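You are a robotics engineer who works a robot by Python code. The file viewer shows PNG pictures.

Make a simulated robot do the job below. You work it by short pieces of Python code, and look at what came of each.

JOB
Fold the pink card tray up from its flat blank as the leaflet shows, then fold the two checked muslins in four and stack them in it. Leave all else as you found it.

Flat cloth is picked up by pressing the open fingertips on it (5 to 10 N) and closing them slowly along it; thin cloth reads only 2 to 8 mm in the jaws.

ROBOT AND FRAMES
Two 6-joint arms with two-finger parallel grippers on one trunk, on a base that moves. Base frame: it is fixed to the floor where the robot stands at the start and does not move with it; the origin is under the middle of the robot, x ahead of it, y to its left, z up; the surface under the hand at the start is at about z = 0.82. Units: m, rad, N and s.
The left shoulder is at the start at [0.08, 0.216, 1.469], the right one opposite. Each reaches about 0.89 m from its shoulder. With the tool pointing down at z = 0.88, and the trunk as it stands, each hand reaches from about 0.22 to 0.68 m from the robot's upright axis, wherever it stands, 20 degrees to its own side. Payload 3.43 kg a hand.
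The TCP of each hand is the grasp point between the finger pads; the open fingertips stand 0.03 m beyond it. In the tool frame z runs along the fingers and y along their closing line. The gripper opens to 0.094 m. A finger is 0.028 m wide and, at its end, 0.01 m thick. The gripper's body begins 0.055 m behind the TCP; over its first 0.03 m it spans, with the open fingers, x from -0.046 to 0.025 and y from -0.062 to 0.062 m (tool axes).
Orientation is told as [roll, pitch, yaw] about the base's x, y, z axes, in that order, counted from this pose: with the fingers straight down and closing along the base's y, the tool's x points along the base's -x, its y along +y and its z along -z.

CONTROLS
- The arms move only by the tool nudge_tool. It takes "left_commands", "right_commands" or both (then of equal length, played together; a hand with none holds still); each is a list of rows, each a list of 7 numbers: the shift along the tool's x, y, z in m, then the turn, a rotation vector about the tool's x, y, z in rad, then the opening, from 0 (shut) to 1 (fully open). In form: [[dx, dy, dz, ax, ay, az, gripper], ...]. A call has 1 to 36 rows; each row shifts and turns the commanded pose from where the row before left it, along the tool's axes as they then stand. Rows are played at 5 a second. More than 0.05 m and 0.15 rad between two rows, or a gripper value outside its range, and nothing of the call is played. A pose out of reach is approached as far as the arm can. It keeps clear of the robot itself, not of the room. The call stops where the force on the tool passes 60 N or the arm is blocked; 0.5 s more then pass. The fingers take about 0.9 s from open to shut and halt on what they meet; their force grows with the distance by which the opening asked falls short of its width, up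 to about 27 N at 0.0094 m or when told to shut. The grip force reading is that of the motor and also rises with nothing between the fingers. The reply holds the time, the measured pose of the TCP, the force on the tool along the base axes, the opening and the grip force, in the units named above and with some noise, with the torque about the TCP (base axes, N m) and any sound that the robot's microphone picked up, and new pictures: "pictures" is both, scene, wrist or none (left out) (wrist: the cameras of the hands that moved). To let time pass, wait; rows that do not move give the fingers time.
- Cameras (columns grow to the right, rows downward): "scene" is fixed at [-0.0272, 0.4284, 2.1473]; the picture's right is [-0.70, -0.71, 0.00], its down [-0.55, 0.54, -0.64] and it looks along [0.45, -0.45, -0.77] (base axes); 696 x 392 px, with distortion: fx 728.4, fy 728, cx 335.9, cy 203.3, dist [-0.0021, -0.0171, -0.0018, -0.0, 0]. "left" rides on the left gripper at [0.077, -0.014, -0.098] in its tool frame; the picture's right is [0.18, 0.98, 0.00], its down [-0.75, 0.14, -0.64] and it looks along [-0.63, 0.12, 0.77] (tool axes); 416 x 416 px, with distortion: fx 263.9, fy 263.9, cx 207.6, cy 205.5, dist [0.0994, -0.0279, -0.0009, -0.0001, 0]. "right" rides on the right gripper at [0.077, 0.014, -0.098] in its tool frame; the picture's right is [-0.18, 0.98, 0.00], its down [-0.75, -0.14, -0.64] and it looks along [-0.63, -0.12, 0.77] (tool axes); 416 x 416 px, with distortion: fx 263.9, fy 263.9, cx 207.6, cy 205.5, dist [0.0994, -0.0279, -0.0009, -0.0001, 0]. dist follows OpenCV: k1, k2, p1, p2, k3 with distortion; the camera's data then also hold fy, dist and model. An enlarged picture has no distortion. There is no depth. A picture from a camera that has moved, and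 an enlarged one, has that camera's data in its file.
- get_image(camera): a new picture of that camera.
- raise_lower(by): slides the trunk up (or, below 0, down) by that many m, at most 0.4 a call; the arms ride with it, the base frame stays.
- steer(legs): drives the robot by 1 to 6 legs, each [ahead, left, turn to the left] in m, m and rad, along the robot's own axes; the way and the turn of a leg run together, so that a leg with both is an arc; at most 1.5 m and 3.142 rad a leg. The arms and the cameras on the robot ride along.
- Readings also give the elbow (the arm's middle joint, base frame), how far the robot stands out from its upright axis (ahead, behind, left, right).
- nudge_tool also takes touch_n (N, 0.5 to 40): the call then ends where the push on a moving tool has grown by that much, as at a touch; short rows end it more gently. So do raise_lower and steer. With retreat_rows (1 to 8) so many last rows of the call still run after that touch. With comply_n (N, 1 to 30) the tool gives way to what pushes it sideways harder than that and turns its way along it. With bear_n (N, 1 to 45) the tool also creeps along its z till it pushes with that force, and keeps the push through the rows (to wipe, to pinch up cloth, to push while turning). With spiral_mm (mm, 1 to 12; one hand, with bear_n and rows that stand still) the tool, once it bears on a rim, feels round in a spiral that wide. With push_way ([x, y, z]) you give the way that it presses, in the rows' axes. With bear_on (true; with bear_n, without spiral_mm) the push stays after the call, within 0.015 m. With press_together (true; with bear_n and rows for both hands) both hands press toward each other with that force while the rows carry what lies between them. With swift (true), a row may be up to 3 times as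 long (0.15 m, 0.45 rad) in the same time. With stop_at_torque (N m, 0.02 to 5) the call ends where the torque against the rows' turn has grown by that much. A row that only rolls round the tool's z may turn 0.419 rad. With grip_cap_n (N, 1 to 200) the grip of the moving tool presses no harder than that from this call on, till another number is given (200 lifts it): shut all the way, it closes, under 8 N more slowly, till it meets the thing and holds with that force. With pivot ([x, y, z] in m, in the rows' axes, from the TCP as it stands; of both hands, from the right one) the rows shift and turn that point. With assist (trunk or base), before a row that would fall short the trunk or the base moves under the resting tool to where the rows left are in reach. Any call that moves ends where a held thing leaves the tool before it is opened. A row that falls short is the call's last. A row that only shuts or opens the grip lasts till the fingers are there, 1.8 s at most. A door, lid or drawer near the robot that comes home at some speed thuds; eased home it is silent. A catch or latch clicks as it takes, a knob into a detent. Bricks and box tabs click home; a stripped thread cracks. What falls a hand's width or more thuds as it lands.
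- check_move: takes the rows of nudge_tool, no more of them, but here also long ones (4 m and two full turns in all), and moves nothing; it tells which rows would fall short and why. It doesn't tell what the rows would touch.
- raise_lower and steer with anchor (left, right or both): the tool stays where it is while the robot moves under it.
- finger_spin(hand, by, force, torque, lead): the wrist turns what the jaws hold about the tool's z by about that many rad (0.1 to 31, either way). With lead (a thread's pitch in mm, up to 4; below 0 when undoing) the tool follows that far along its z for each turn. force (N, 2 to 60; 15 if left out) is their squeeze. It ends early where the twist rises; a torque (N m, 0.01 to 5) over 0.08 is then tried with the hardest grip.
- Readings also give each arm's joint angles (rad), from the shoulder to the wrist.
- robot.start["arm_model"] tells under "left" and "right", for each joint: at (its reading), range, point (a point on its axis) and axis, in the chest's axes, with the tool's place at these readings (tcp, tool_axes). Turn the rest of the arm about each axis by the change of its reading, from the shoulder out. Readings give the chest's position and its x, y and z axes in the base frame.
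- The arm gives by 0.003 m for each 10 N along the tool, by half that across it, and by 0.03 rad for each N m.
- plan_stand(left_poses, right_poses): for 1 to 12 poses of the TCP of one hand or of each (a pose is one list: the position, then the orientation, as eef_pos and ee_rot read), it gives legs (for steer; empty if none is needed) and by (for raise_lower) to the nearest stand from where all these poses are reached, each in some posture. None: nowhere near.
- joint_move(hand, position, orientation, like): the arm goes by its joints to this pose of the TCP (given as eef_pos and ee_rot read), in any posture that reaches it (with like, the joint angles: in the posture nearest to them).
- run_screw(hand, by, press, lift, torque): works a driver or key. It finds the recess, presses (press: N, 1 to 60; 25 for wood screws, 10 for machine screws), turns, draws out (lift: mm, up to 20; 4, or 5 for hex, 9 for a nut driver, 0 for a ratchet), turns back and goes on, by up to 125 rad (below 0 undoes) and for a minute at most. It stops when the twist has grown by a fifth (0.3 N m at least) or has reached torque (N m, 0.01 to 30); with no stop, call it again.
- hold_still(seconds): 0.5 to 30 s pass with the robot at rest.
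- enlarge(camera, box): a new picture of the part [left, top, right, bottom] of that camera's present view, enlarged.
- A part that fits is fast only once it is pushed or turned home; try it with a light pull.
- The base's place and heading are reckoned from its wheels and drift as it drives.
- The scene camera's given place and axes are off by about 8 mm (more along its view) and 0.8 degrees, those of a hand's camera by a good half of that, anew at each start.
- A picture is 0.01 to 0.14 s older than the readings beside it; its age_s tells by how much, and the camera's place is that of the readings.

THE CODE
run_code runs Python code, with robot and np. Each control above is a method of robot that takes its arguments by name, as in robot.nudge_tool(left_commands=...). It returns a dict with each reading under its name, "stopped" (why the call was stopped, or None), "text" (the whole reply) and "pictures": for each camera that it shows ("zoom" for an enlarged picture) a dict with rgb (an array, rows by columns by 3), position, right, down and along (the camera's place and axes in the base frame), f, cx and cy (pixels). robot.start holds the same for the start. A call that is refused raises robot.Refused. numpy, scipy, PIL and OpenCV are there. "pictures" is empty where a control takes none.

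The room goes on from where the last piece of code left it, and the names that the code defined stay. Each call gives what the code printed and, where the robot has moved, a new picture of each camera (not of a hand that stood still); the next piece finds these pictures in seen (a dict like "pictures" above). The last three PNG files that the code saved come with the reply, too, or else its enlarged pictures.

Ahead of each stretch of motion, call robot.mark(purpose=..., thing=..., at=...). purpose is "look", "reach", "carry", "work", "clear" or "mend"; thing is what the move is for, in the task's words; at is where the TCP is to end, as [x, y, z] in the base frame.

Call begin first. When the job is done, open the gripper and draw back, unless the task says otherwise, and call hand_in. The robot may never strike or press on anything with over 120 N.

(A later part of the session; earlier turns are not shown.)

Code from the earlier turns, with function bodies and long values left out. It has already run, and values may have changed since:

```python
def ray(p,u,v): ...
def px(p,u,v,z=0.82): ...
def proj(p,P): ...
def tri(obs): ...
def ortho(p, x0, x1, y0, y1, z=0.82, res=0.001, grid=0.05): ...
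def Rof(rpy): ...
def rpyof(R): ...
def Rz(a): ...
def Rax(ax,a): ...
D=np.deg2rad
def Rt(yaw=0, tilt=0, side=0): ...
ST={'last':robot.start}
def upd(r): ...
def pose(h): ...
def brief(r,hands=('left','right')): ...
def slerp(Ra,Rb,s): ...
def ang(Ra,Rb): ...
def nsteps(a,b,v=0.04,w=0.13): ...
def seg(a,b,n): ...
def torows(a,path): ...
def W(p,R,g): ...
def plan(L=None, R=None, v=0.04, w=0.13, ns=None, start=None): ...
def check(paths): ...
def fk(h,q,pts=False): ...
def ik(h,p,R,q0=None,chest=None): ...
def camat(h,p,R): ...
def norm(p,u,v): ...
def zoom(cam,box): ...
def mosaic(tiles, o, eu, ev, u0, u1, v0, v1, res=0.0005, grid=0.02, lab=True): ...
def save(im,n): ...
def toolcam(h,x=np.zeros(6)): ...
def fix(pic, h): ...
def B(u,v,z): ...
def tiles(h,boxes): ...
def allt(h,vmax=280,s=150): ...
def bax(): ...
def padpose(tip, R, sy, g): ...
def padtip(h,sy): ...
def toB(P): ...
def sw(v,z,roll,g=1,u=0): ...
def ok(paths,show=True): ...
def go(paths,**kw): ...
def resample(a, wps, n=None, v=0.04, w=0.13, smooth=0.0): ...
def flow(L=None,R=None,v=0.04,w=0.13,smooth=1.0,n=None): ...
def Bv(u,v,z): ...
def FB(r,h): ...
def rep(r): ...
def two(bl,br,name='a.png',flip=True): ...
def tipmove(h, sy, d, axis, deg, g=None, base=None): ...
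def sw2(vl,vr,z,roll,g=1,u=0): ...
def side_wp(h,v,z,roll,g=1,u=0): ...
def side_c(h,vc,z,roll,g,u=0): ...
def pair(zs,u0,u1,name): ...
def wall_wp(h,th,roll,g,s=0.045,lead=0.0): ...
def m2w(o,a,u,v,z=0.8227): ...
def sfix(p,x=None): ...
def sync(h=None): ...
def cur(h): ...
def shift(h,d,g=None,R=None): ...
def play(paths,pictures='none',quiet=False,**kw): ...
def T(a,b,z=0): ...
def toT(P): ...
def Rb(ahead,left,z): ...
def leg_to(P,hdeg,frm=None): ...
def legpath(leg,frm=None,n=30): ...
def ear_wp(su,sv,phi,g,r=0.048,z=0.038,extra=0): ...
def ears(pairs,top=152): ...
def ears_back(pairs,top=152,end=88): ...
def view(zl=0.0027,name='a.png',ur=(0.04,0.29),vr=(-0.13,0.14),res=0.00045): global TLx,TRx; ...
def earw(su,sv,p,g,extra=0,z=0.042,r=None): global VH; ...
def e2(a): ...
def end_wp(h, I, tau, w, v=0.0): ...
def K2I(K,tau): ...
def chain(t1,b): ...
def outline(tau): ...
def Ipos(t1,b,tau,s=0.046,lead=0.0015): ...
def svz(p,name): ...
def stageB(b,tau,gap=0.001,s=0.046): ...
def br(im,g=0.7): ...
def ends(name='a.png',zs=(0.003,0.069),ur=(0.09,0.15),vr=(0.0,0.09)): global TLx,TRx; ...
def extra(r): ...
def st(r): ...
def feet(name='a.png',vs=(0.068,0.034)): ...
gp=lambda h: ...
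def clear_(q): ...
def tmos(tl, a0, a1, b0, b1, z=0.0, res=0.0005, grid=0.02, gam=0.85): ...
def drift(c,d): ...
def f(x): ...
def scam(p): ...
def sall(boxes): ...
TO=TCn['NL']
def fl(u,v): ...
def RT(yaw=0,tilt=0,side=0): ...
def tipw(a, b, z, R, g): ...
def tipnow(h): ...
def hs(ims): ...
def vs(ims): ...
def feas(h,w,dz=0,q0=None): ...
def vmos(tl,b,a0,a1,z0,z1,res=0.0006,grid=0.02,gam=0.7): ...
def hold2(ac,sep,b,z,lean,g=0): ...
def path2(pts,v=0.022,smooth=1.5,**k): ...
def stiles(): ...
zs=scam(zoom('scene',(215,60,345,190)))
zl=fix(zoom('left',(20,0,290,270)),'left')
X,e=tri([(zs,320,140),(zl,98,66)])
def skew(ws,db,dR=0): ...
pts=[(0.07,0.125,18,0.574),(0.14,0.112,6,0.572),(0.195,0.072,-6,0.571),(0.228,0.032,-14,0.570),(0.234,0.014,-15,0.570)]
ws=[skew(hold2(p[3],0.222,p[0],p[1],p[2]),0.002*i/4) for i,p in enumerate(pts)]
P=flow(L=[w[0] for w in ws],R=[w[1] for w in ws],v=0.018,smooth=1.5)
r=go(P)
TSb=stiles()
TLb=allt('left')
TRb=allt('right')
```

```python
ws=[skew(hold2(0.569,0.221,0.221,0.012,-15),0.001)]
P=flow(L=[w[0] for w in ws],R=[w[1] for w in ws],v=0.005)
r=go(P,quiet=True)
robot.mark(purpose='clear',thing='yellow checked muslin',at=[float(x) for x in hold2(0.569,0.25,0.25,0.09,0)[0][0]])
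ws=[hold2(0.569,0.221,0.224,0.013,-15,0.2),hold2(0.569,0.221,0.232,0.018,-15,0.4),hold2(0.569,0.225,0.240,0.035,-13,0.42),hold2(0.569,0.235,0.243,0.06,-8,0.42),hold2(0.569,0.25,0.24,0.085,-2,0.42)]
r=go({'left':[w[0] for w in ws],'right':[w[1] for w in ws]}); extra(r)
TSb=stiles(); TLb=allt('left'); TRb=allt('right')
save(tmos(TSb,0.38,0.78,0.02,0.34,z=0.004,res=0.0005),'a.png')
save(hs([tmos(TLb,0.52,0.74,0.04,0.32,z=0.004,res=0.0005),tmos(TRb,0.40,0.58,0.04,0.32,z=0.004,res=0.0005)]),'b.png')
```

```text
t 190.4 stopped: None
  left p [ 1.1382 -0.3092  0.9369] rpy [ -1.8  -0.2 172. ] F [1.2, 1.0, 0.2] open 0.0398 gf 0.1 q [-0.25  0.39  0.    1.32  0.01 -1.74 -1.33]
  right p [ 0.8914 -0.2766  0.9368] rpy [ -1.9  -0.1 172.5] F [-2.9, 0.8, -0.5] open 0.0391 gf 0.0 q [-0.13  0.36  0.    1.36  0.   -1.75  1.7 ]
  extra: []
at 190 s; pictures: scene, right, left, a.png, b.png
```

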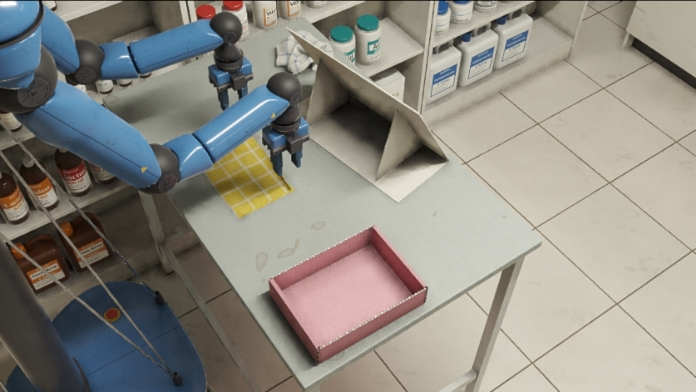

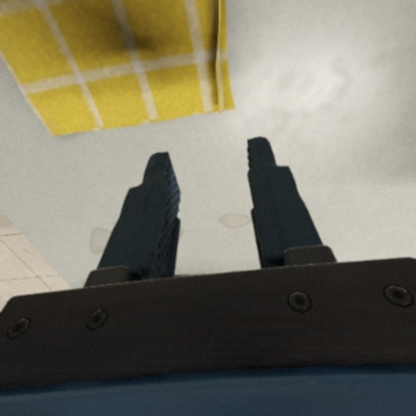

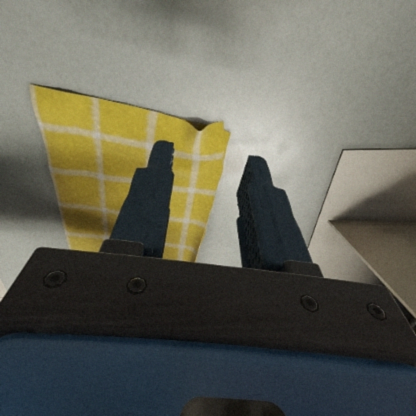

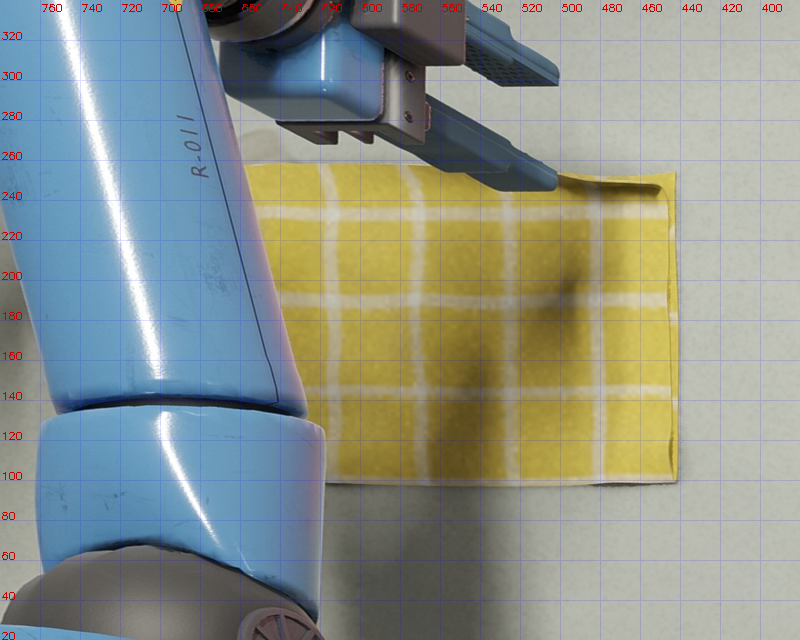

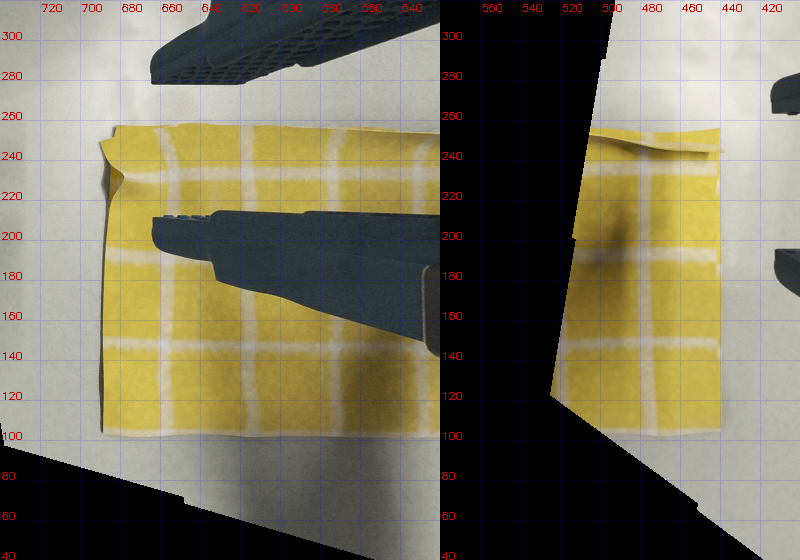

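```python
def RN(lean=0,tilt=25): return Rax(T(0,1)-T(0,0),D(lean))@RT(0,tilt)     # lean>0: top of the hand toward -a
def RF(lean=0,tilt=0): return Rax(T(0,1)-T(0,0),D(lean))@RT(-179.9,tilt)
print(toT(TO+RN(10)@[0,0,-1]),toT(TO+RF(10)@[0,0,-1]))
g36=0.038/0.094
def lowz(R,g):
    # height of the fingertips' middle over their lowest pad corner
    return -min((R@np.array([sx*0.014,sy*0.047*g,0]))[2] for sx in (-1,1) for sy in (-1,1))
lf=tipw(0.678,0.241,0.03,RF(-3),g36); rn=tipw(0.678,0.119,0.035,RN(-3),g36)
P=flow(L=[lf],R=[tipw(0.56,0.15,0.075,RT(-45,12,8),g36),rn],v=0.035,w=0.14,smooth=2)
print(ok(P))
def links(h,w,q0):
    q,e=feas(h,w,0,q0); r=ST['last']; cp=np.array(r['chest position']); cR=np.array(r['chest axes']).T
    p,R,Pj=fk(h,q,True); J=[cp+cR@x for x in Pj]; return q,e,J
def clearance(wl,wr,ql=None,qr=None):
    ql,el,JL=links('left',wl,ql); qr,er,JR=links('right',wr,qr)
    def pts(J,w):
        o=[]
        for A,B_,rad in ((J[1],J[3],0.062),(J[3],J[5],0.047),(J[5],w[0]-w[1][:,2]*0.09,0.045)):
            o+=[(A+(B_-A)*s,rad) for s in np.linspace(0,1,12)]
        sy=0.014 if w is wr else -0.014
        o+=[(w[0]+w[1]@np.array([0.077,sy,-0.105]),0.025)]+[(w[0]+w[1]@np.array([-0.01,y,-0.075]),0.038) for y in (-0.03,0.03)]
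        return o
    return min(np.linalg.norm(a-b)-r1-r2 for a,r1 in pts(JL,wl) for b,r2 in pts(JR,wr)),ql,qr,el,er
ql=qr=None
for wl,wr in zip(P['left'],P['right']):
    c,ql,qr,el,er=clearance(wl,wr,ql,qr); print(round(c,3),end=' ')
print(ql,qr)
```

```text
[-0.1574 -0.4226  0.8925] [-0.1736  0.      0.9848]
CHECK: right hand would fall short: row 11, 12 (row 11: the arm would meet the other arm; short by 0.011 m and 0.07 rad; the last pose is in reach with the trunk moved by 0.05 m; with assist the robot looks for a place from which the rows are in reach)
False
0.08 0.065 0.058 0.062 0.059 0.051 0.038 0.023 0.009 -0.004 -0.012 -0.018 [-0.2549  0.3906  0.      1.1368  0.0508 -1.5142 -2.888 ] [-0.8866  0.1163  0.      1.4669 -0.3753 -1.3499  0.9154]
at 190 s; pictures: scene
```

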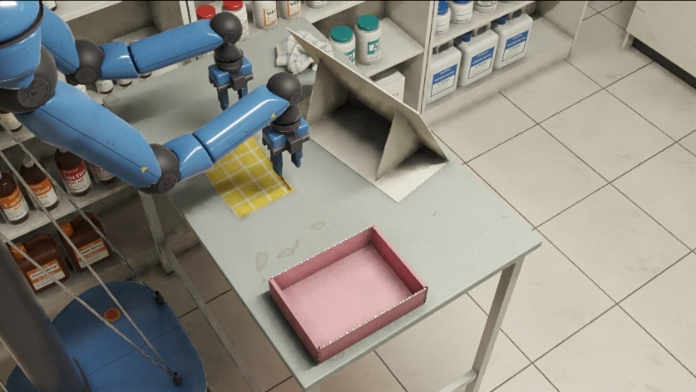

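```python
import copy
def clr(wl,wr,dz=0):
    sv_=ST['last']; r=dict(sv_); r['chest position']=list(np.array(sv_['chest position'])+[0,0,dz]); ST['last']=r
    try: c,ql,qr,el,er=clearance(wl,wr,np.array([-0.25,0.39,0,1.1,0,-1.5,-2.8]),np.array([-0.8,0.1,0,1.4,-0.3,-1.3,0.9]))
    finally: ST['last']=sv_
    return round(float(c),3),round(float(max(el,er)),3),round(float(ql[3]),2),round(float(ql[6]),2)
for dz in (0,0.045):
    for fl_,ft,nt,nl in [(-3,0,25,-3),(-3,0,32,-3),(-3,-10,25,-3),(-3,10,25,-3),(-15,0,20,-3),(-25,0,15,-3),(-25,0,20,-3),(-35,0,10,-3)]:
        print(dz,(fl_,ft,nt,nl),clr(tipw(0.678,0.241,0.002,RF(fl_,ft),g36),tipw(0.678,0.119,0.006,RN(nl,nt),g36),dz))
```

```text
0 (-3, 0, 25, -3) (-0.002, 0.0, 1.01, -2.89)
0 (-3, 0, 32, -3) (0.018, 0.0, 1.01, -2.89)
0 (-3, -10, 25, -3) (-0.023, 0.0, 1.2, -2.86)
0 (-3, 10, 25, -3) (0.033, 0.0, 0.7, -2.93)
0 (-15, 0, 20, -3) (0.0, 0.006, 1.05, -3.0)
0 (-25, 0, 15, -3) (0.001, 0.032, 1.09, -3.0)
0 (-25, 0, 20, -3) (0.007, 0.032, 1.09, -3.0)
0 (-35, 0, 10, -3) (0.006, 0.058, 1.13, -3.0)
0.045 (-3, 0, 25, -3) (0.031, 0.0, 0.75, -2.9)
0.045 (-3, 0, 32, -3) (0.054, 0.0, 0.75, -2.9)
0.045 (-3, -10, 25, -3) (-0.002, 0.0, 0.99, -2.86)
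0.045 (-3, 10, 25, -3) (0.09, 0.007, 0.22, -2.96)
0.045 (-15, 0, 20, -3) (0.018, 0.016, 0.83, -3.0)
0.045 (-25, 0, 15, -3) (0.007, 0.045, 0.93, -3.0)
0.045 (-25, 0, 20, -3) (0.019, 0.045, 0.93, -3.0)
0.045 (-35, 0, 10, -3) (0.005, 0.075, 1.0, -3.0)
at 190 s; pictures: none, as the robot has not moved
```

```python
def RF(lean=0,tilt=0,yaw=-174): return Rax(T(0,1)-T(0,0),D(lean))@RT(yaw,tilt)
for a_,z_,fl_,ft,nt,nl in [(0.678,0.002,-3,4,30,-3),(0.65,0.06,-5,0,30,-5),(0.57,0.10,0,-8,28,0),(0.46,0.012,5,-15,26,10),(0.46,0.012,10,-20,28,10)]:
    print(clr(tipw(a_,0.241,z_,RF(fl_,ft),g36),tipw(a_,0.119,z_+0.005,RN(nl,nt),g36)))
lf=tipw(0.678,0.241,0.022,RF(-3,4),g36); rn=tipw(0.678,0.117,0.028,RN(-3,30),g36)
P=flow(L=[lf],R=[tipw(0.55,0.15,0.075,RT(-45,14,10),g36),rn],v=0.035,w=0.14,smooth=2)
robot.mark(purpose='reach',thing='left end of the yellow checked muslin',at=[float(x) for x in lf[0]])
r=go(P)
TLb=allt('left'); TRb=allt('right')
save(hs([tmos(TLb,0.62,0.74,0.15,0.29,z=0.003,res=0.0003,grid=0.01),tmos(TRb,0.62,0.74,0.07,0.21,z=0.005,res=0.0003,grid=0.01)]),'b.png'); print(tipnow('left'),tipnow('right'))
```

```text
(0.023, 0.0, 0.91, -2.81)
(-0.01, 0.0, 1.22, -2.74)
(0.002, 0.0, 1.29, -2.53)
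(0.044, 0.003, 0.22, -2.14)
(0.031, 0.008, 0.22, -2.03)
t 194.1 stopped: None
  left p [ 1.1242 -0.3105  0.8736] rpy [ 3.2 -4.1 87.7] F [0.3, -0.3, 0.8] open 0.0398 gf 0.1 q [-0.24  0.44  0.    1.03  0.08 -1.52 -2.81]
  right p [ 1.1424 -0.1709  0.8742] rpy [ -3.6 -30.1 -95.6] F [-1.7, 0.8, 1.8] open 0.0391 gf 0.0 q [-0.93  0.08  0.    1.46 -0.46 -1.27  0.98]
[0.6775 0.2404 0.0233] [0.6771 0.1167 0.0279]
at 194 s; pictures: scene, right, left, b.png
```

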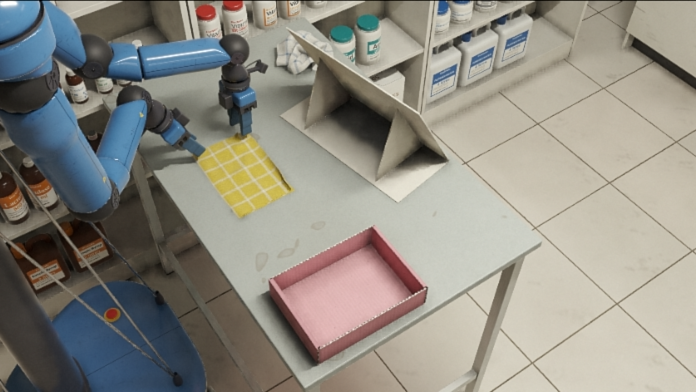

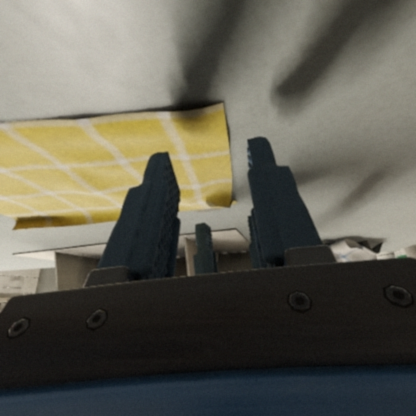

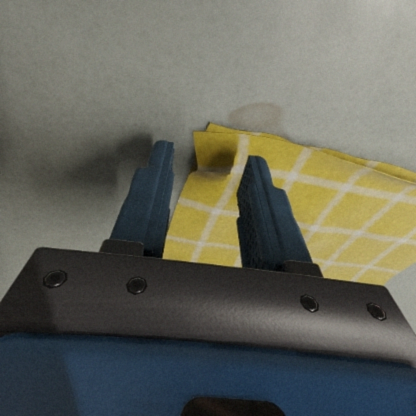

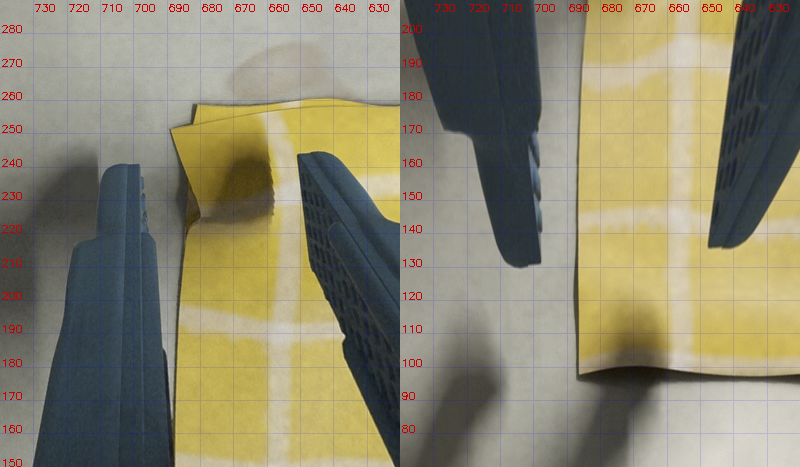

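```python
def press(a,b,R,g,depth): return tipw(a,b,lowz(R,g)-depth,R,g)
lf=press(0.673,0.240,RF(-3,3),g36,0.0035); rn=press(0.673,0.116,RN(-3,30),g36,0.0035)
robot.mark(purpose='work',thing='left end of the yellow checked muslin',at=[float(x) for x in lf[0]])
P=plan(L=[tipw(0.673,0.240,0.008,RF(-3,3),g36),lf],R=[tipw(0.673,0.116,0.014,RN(-3,30),g36),rn],ns=[2,3])
r=go(P); print(tipnow('left'),tipnow('right'))
# close while the hands level out and drift to the right, so that the strip is not dragged
lf2=press(0.664,0.240,RF(0,3),0.0,0.003); rn2=press(0.664,0.116,RN(0,30),0.0,0.003)
P=plan(L=[lf2,lf2],R=[rn2,rn2],ns=[7,1]); r=go(P); extra(r)
P=plan(L=[tipw(0.660,0.240,0.03,RF(0,6),0)],R=[tipw(0.660,0.116,0.035,RN(0,32),0)],ns=[3]); r=go(P); extra(r)
a=zoom('left',(130,70,310,250))['rgb']; b=zoom('right',(120,70,300,250))['rgb']; save(br(np.hstack([a,b]),0.6),'a.png')
save(zoom('scene',(175,105,305,225))['rgb'],'b.png')
```

```text
t 195.9 stopped: None
  left p [ 1.1199 -0.3083  0.8521] rpy [ 2.8 -3.1 87.8] F [1.2, -2.0, 6.4] open 0.0373 gf 1.0 q [-0.26  0.46  0.    0.94  0.07 -1.43 -2.8 ]
  right p [ 1.1378 -0.1693  0.8541] rpy [ -3.3 -30.4 -95.8] F [-3.6, 1.8, 9.7] open 0.0385 gf 0.1 q [-0.92  0.08  0.    1.4  -0.48 -1.2   1.01]
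[0.6732 0.2393 0.0018] [0.6724 0.1158 0.0079]
t 197.7 stopped: None
  left p [ 1.1091 -0.3065  0.8524] rpy [ 0.1 -2.7 87.9] F [1.8, 0.8, 7.1] open 0.0025 gf 9.1 q [-0.3   0.48  0.    0.91  0.02 -1.43 -2.75]
  right p [ 1.1298 -0.1684  0.8541] rpy [ -0.1 -30.8 -97.4] F [-1.1, -0.2, 7.4] open 0.0023 gf 25.6 q [-0.89  0.04  0.    1.44 -0.45 -1.16  1.  ]
  extra: []
t 198.9 stopped: None
  left p [ 1.1049 -0.3068  0.881 ] rpy [ 0.1 -5.7 87.9] F [-0.9, -0.7, 0.1] open 0.0025 gf 8.5 q [-0.3   0.49  0.    0.98  0.04 -1.56 -2.75]
  right p [ 1.1235 -0.167   0.8809] rpy [  0.  -31.9 -97.5] F [-2.1, 1.9, 0.9] open 0.0022 gf 25.4 q [-0.89  0.    0.    1.56 -0.45 -1.23  0.97]
  extra: []
at 199 s; pictures: scene, right, left, a.png, b.png
```

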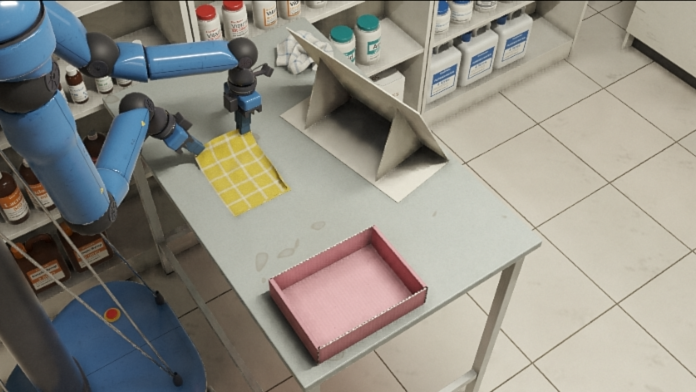

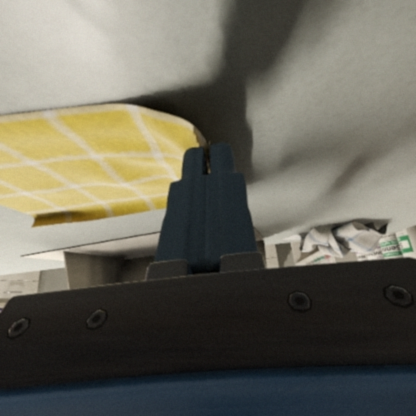

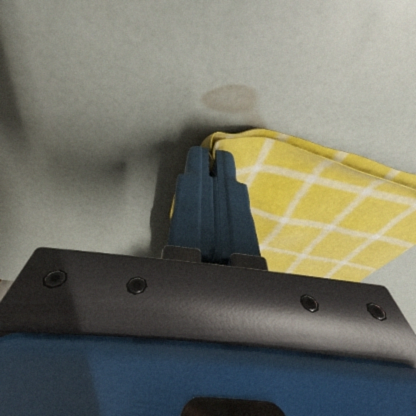

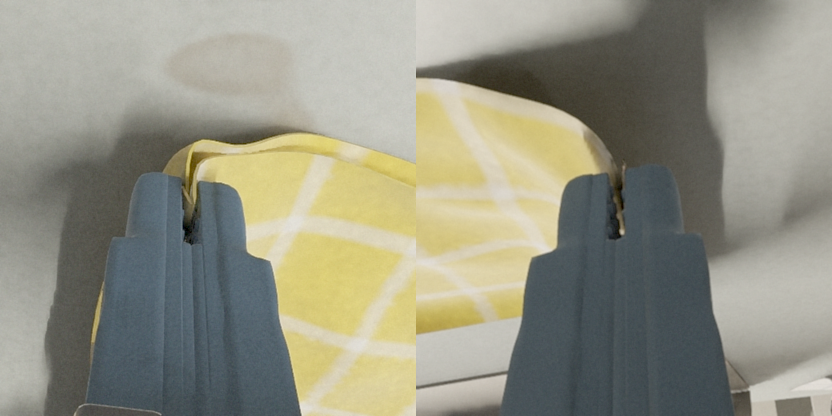

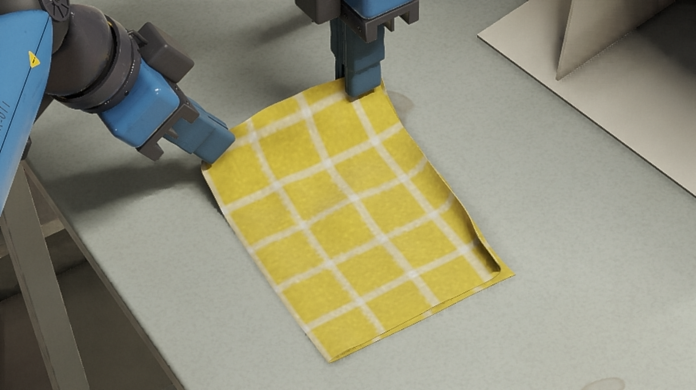

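```python
TSb=stiles(); save(tmos(TSb,0.40,0.72,0.06,0.30,z=0.003,res=0.0004,grid=0.01),'a.png')
def fold2(aR,aT,dbf=0,dbn=0):
    am=(aR+0.687+0.008)/2
    pts=[(0.645,0.062,0,7,0,33),(0.60,0.092,0,5,3,33),(0.555,0.092,0,-2,6,31),(0.515,0.066,0,-9,9,29),(aT+0.008,0.035,0,-13,11,27),(aT,0.018,0,-14,12,26)]
    L=[tipw(a,0.240+dbf*i/5,z,RF(fl_,ft),0) for i,(a,z,fl_,ft,nl,nt) in enumerate(pts)]; R=[tipw(a,0.116+dbn*i/5,z+0.004,RN(nl,nt),0) for i,(a,z,fl_,ft,nl,nt) in enumerate(pts)]
    return L,R
L,R=fold2(0.452,0.482); print([clr(a,b) for a,b in zip(L,R)])
P=flow(L=L,R=R,v=0.016,smooth=1.5); print(ok(P))
```

```text
[(0.019, 0.0, 1.04, -2.72), (0.034, 0.0, 1.11, -2.63), (0.045, 0.0, 1.13, -2.53), (0.051, 0.0, 1.04, -2.42), (0.052, 0.0, 0.86, -2.33), (0.048, 0.0, 0.73, -2.29)]
True
at 199 s; pictures: scene, a.png
```

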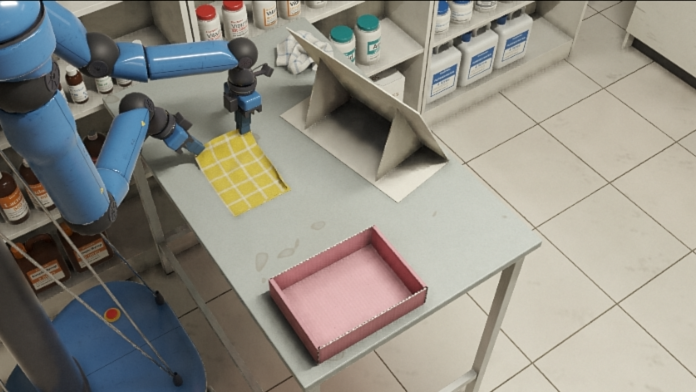

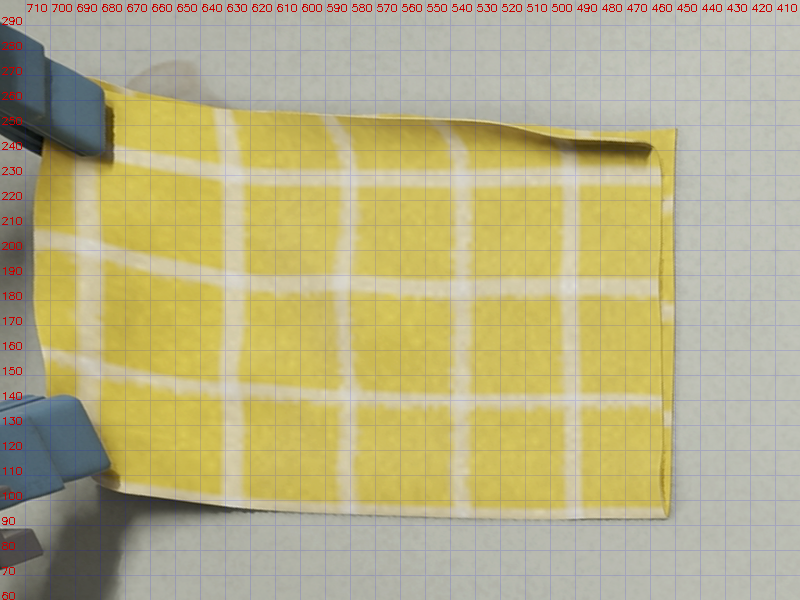

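```python
L,R=fold2(0.451,0.481,-0.005,-0.005)
P=flow(L=L,R=R,v=0.016,smooth=1.5)
robot.mark(purpose='work',thing='yellow checked muslin',at=[float(x) for x in L[-1][0]])
r=go(P); extra(r)
TSb=stiles(); TLb=allt('left'); TRb=allt('right')
save(hs([tmos(TLb,0.42,0.62,0.06,0.30,z=0.005,res=0.0004,grid=0.01),tmos(TRb,0.42,0.62,0.06,0.30,z=0.005,res=0.0004,grid=0.01)]),'b.png')
save(zoom('scene',(185,115,315,235))['rgb'],'a.png')
```

```text
t 202.6 stopped: None
  left p [ 0.928  -0.2667  0.869 ] rpy [ 0.1 14.1 88.1] F [-0.4, -1.7, 1.1] open 0.0025 gf 8.5 q [-0.7   0.57  0.    0.79 -0.19 -1.19 -2.29]
  right p [ 0.9408 -0.1405  0.8681] rpy [  13.   -25.7 -103.4] F [-1.5, 0.9, 0.5] open 0.0022 gf 25.7 q [-0.23 -0.3   0.    1.82  0.09 -1.03  0.25]
  extra: []
at 203 s; pictures: scene, right, left, b.png, a.png
```

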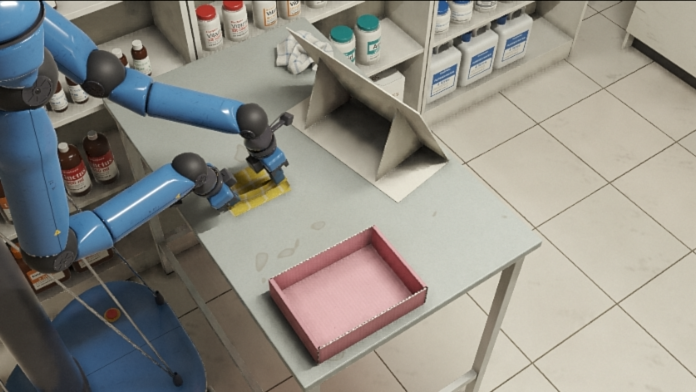

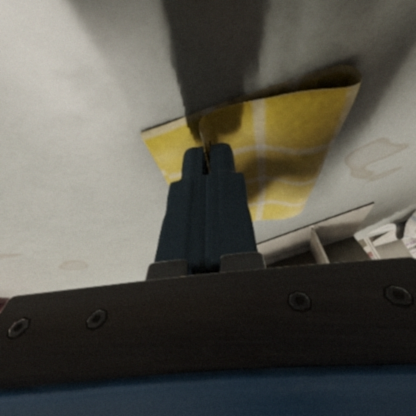

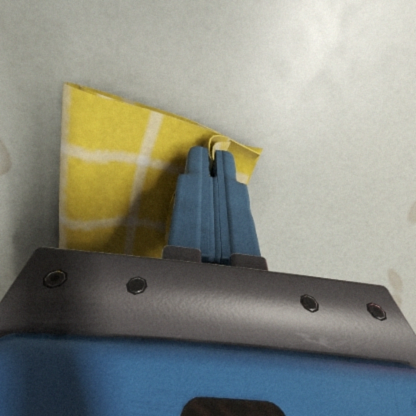

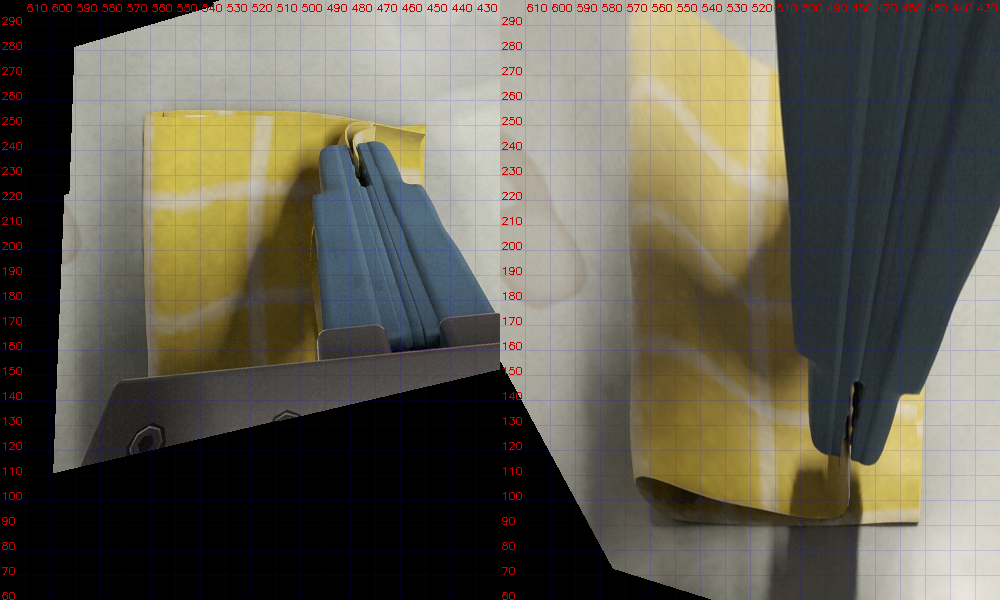

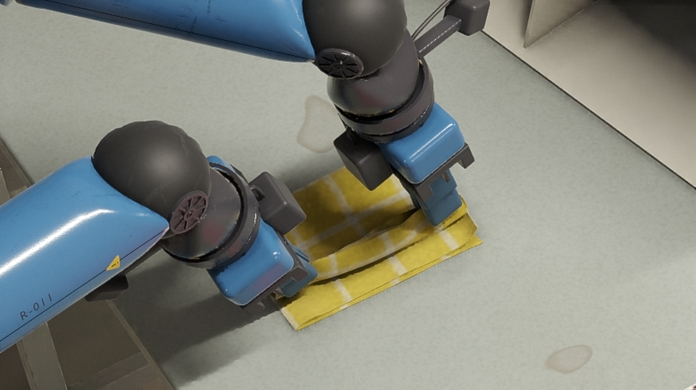

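```python
seq=[(0.479,0.017,0.2),(0.472,0.022,0.38),(0.466,0.035,0.4),(0.466,0.06,0.4),(0.475,0.085,0.4)]
L=[tipw(a,0.235+0.004*i,z,RF(0,-14),g) for i,(a,z,g) in enumerate(seq)]; R=[tipw(a,0.111-0.002*i,z+0.004,RN(12,26),g) for i,(a,z,g) in enumerate(seq)]
Lw=tipw(0.70,0.22,0.14,RT(-120,0,5),0.5)
P={'left':L+resample(L[-1],[Lw],9),'right':R+resample(R[-1],[tipw(0.50,0.085,0.10,RT(0,15),0.5)],9)}
robot.mark(purpose='clear',thing='yellow checked muslin',at=[float(x) for x in Lw[0]])
r=go(P); extra(r)
TSb=stiles(); TLb=allt('left'); TRb=allt('right')
save(hs([tmos(TLb,0.42,0.62,0.06,0.30,z=0.005,res=0.0004,grid=0.01),tmos(TRb,0.42,0.62,0.06,0.30,z=0.005,res=0.0004,grid=0.01)]),'b.png')
save(zoom('scene',(210,150,300,225))['rgb'],'a.png')
```

```text
t 206.3 stopped: None
  left p [ 1.1498 -0.2876  0.9912] rpy [  5.2  -0.2 141.8] F [1.6, 0.6, 0.0] open 0.0479 gf 0.1 q [-0.23  0.27  0.    1.66  0.03 -1.85 -1.86]
  right p [ 0.9678 -0.1223  0.9494] rpy [  0.  -15.3 -97.6] F [-2.8, 1.3, 1.1] open 0.0472 gf 0.2 q [-0.43 -0.2   0.    2.05 -0.11 -1.61  0.41]
  extra: []
at 206 s; pictures: scene, right, left, b.png, a.png
```

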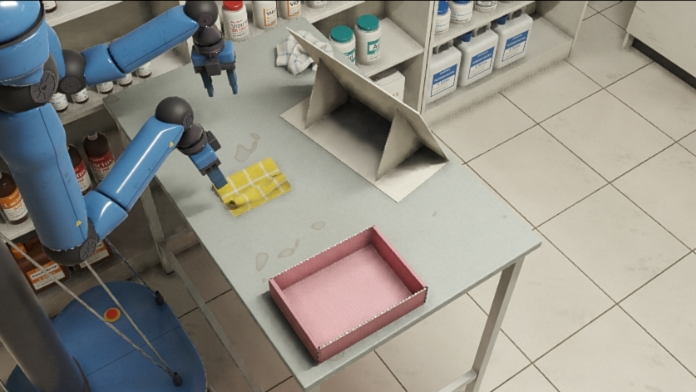

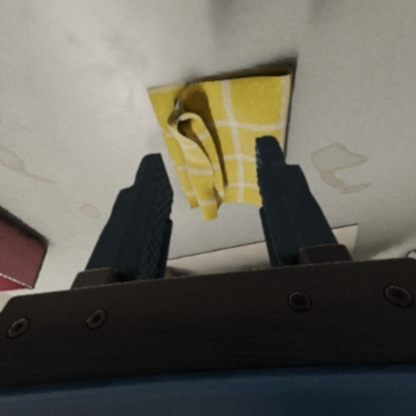

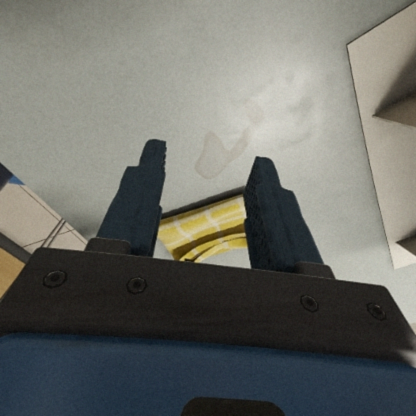

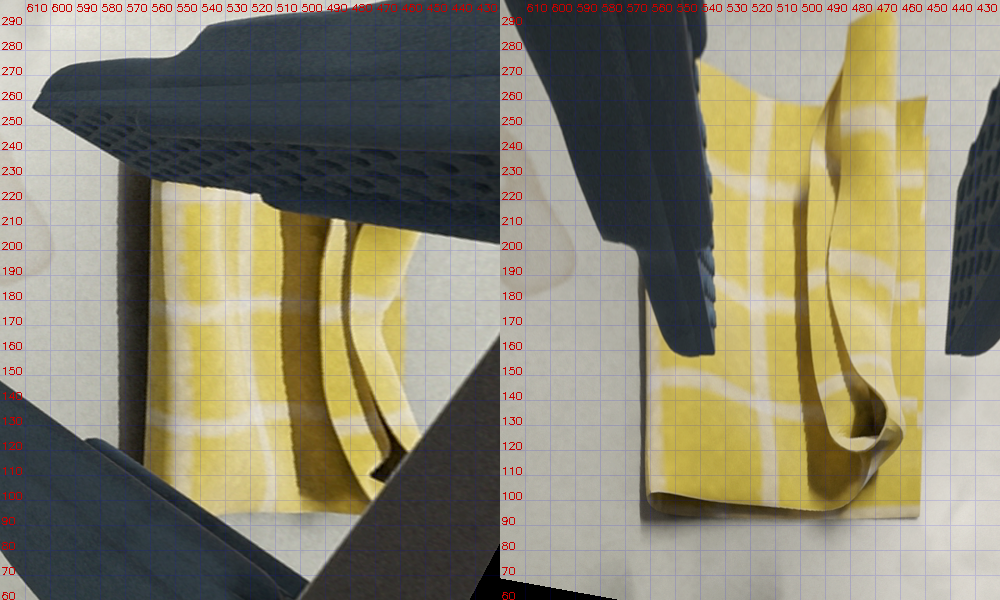

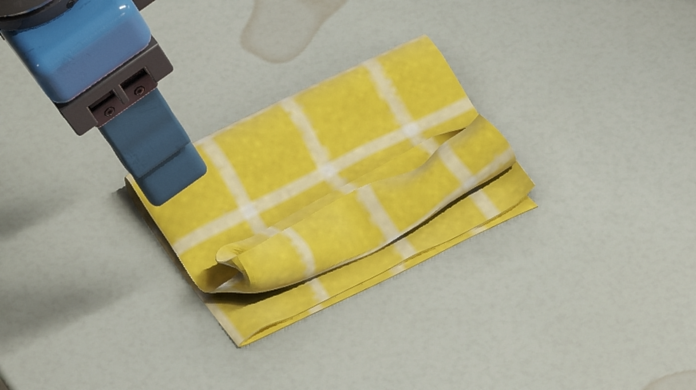

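```python
zr=fix(zoom('right',(140,65,240,165)),'right'); zr2=fix(zoom('right',(160,140,250,230)),'right'); zl=fix(zoom('left',(155,185,250,280)),'left')
save(br(np.hstack([zr['rgb'][::-1,::-1],zr2['rgb'][::-1,::-1],zl['rgb'][::-1,::-1]]),0.9),'a.png')
zs=scam(zoom('scene',(222,185,272,220))); zs2=scam(zoom('scene',(250,163,300,198))); save(np.vstack([zs['rgb'],zs2['rgb']]),'b.png')
```

```text
at 206 s; pictures: a.png, b.png
```

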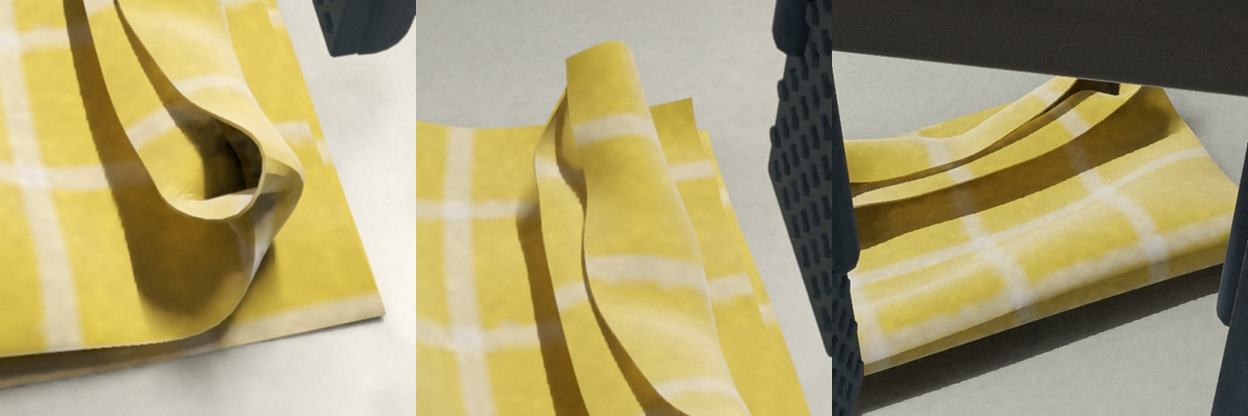

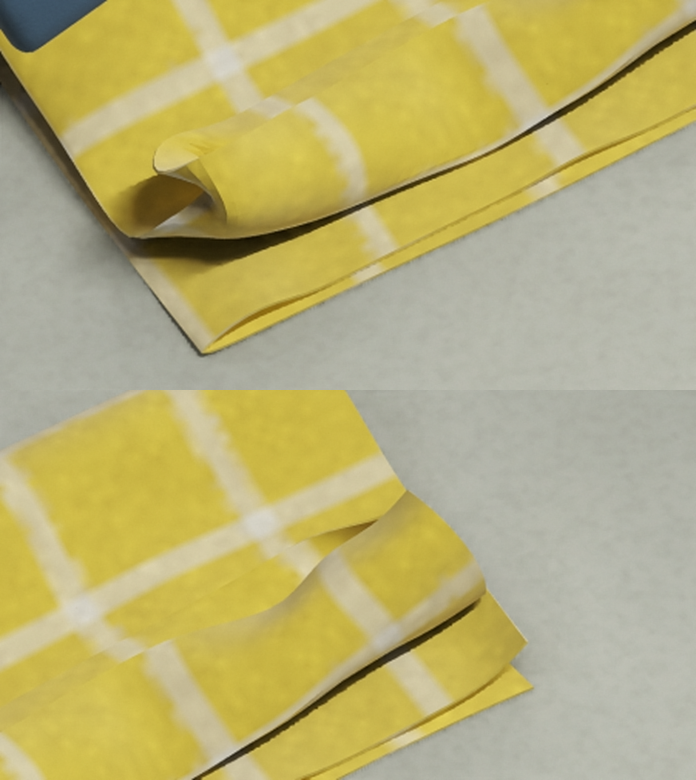

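```python
def stroke(b,a0=0.523,aL=0.536,z=0.0012,n=8,R=None):
    R=RT(0,0) if R is None else R; w=[]
    for s in np.linspace(0,1,n+1)[1:]:
        o=0.094*s; al=a0+(aL-a0)*min(1,2*s); w.append(tipw(al-o/2,b,z,R,s))
    return w
robot.mark(purpose='work',thing='hem of the yellow checked muslin',at=[float(x) for x in tipw(0.49,0.113,0.001,RT(),1)[0]])
w=resample(cur('right'),[tipw(0.524,0.113,0.04,RT(0,3),0.0),tipw(0.524,0.113,0.012,RT(0,0),0.0)],6)+[tipw(0.523,0.113,0.005,RT(0,0),0.0),tipw(0.523,0.113,0.0012,RT(0,0),0.0)]
r=go({'right':w}); print(tipnow('right'))
r=go({'right':stroke(0.113)+[tipw(0.488,0.113,0.0012,RT(),1)]},pictures='wrist'); pk=r['pictures']['right']
r=go({'right':resample(cur('right'),[tipw(0.486,0.113,0.03,RT(),1),tipw(0.50,0.15,0.06,RT(),0.7)],4)})
save(br(np.hstack([pk['rgb'],zoom('right',(80,0,340,260))['rgb']]),0.8),'a.png')
save(zoom('scene',(210,150,300,225))['rgb'],'b.png')
```

```text
t 208.1 stopped: None
  right p [ 0.9863 -0.1614  0.8525] rpy [  0.   -0.3 -97.6] F [-2.1, 0.3, 3.6] open 0.0 gf 21.0 q [-0.39  0.05  0.    1.52 -0.   -1.56  0.39]
[0.5225 0.1135 0.0021]
t 210.2 stopped: None
  right p [ 0.9517 -0.1569  0.8523] rpy [  0.3  -0.4 -97.6] F [-3.1, 1.2, 0.6] open 0.094 gf 0.6 q [-0.3   0.01  0.    1.56  0.   -1.56  0.29]
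t 211.5 stopped: None
  right p [ 0.9586 -0.195   0.911 ] rpy [  0.   -0.1 -97.6] F [-2.8, 1.4, 0.2] open 0.0661 gf 0.0 q [-0.3   0.12  0.    1.62 -0.   -1.73  0.3 ]
at 211 s; pictures: scene, right, a.png, b.png
```

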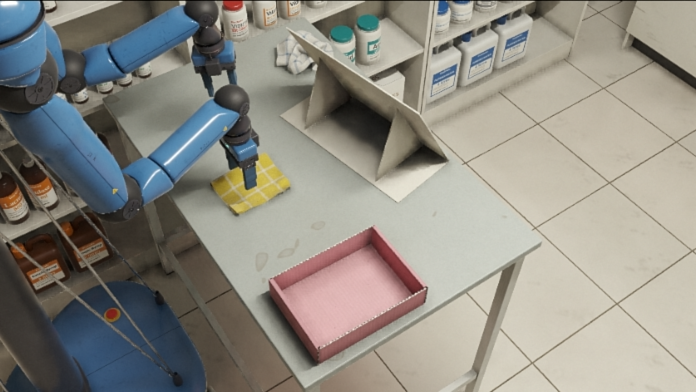

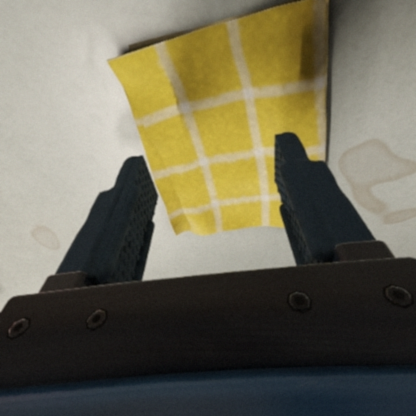

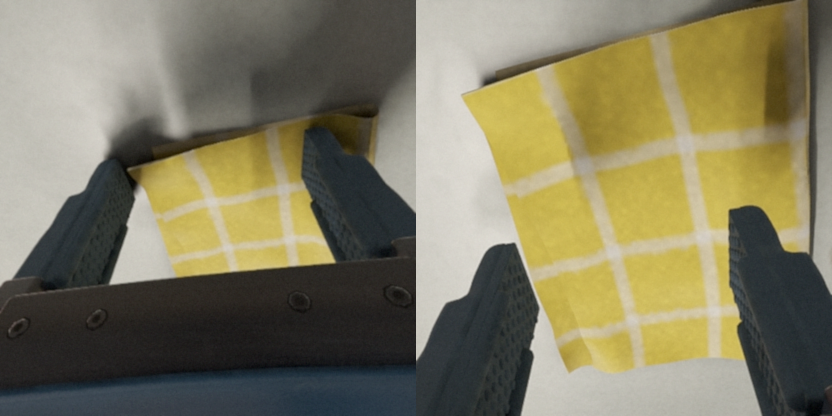

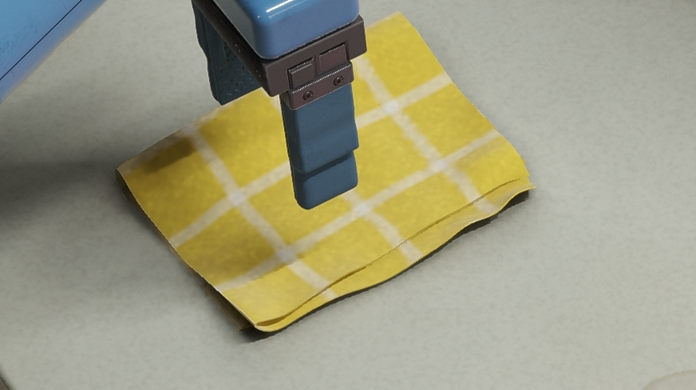

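```python
TRb=allt('right'); TLb=allt('left'); TSb=sall([(x,y,x+130,y+74) for x in (190,300) for y in (150,215,290)])
save(hs([tmos(TRb,0.42,0.62,0.06,0.30,z=0.008,res=0.0005,grid=0.01),tmos(TSb,0.42,0.62,0.06,0.30,z=0.008,res=0.0005,grid=0.01)]),'a.png')
save(tmos(TSb,-0.02,0.28,0.0,0.37,z=0.066,res=0.0005,grid=0.02),'b.png')
```

```text
at 211 s; pictures: a.png, b.png
```

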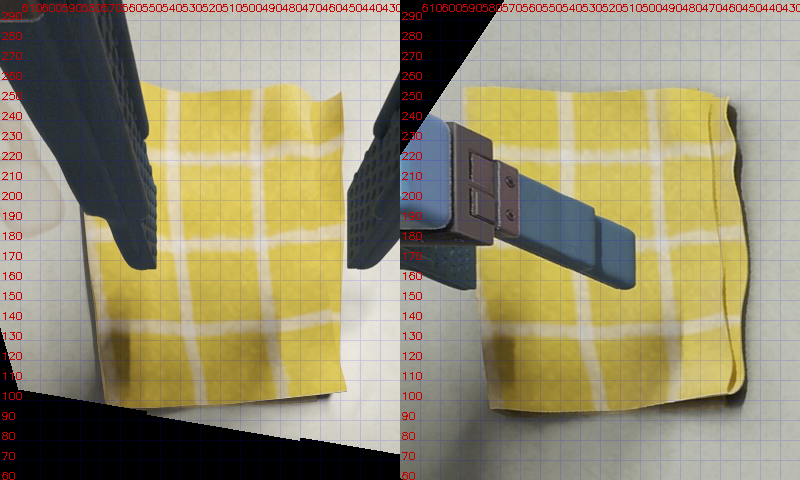

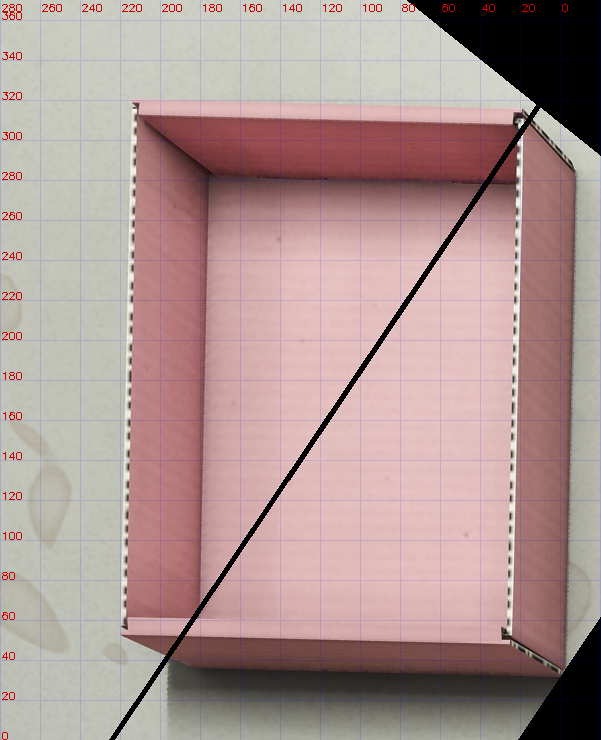

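```python
g27=0.027/0.094; Rp=Rax(T(0,1)-T(0,0),D(-4))@RT(4,0)
robot.mark(purpose='reach',thing='folded yellow checked muslin',at=[float(x) for x in press(0.5715,0.176,Rp,g27,0)[0]])
w=resample(cur('right'),[tipw(0.568,0.174,0.035,Rp,g27),tipw(0.5725,0.176,0.012,Rp,g27)],5)+seg(tipw(0.5725,0.176,0.012,Rp,g27),press(0.5725,0.176,Rp,g27,0.003),3)
r=go({'right':w},pictures='wrist'); pk=r['pictures']['right']; print(tipnow('right'))
robot.mark(purpose='work',thing='folded yellow checked muslin',at=[float(x) for x in press(0.566,0.176,Rp,0,0)[0]])
c=press(0.566,0.176,RT(4,0),0,0.0025)
r=go({'right':seg(cur('right'),c,6)+[c]}); extra(r)
robot.mark(purpose='carry',thing='folded yellow checked muslin',at=[float(x) for x in tipw(0.40,0.182,0.145,RT(),0)[0]])
r=go(flow(R=[tipw(0.55,0.176,0.07,RT(3,2),0),tipw(0.49,0.179,0.135,RT(2,4),0),tipw(0.40,0.182,0.145,RT(0,5),0)],v=0.028,smooth=1.5)); extra(r)
save(br(np.hstack([pk['rgb'],zoom('right',(80,0,340,260))['rgb']]),0.8),'a.png')
save(zoom('scene',(220,130,360,250))['rgb'],'b.png')
```

```text
t 213.4 stopped: None
  right p [ 1.0286 -0.2302  0.8516] rpy [ -3.9  -0.1 -93.5] F [-4.6, 1.2, 7.7] open 0.0265 gf 0.0 q [-0.47  0.3   0.    1.18 -0.06 -1.5   0.4 ]
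[0.5717 0.176  0.0013]
t 214.8 stopped: None
  right p [ 1.0217 -0.2308  0.8521] rpy [  0.   -0.5 -93.6] F [0.7, -0.1, 8.0] open 0.0049 gf 5.1 q [-0.43  0.27  0.    1.22 -0.   -1.49  0.35]
  extra: []
t 215.9 stopped: stopped in row 4 (right hand): the held thing left the tool; the commanded pose is now the measured one
  right p [ 0.987  -0.2238  0.9354] rpy [  0.2  -2.9 -94.8] F [-3.2, -0.4, 0.6] open 0.0 gf 20.5 q [-0.36  0.19  0.    1.6  -0.01 -1.74  0.3 ]
  extra: ['stopped in row 4 (right hand): the held thing left the tool; the commanded pose is now the measured one']
at 216 s; pictures: scene, right, a.png, b.png
```

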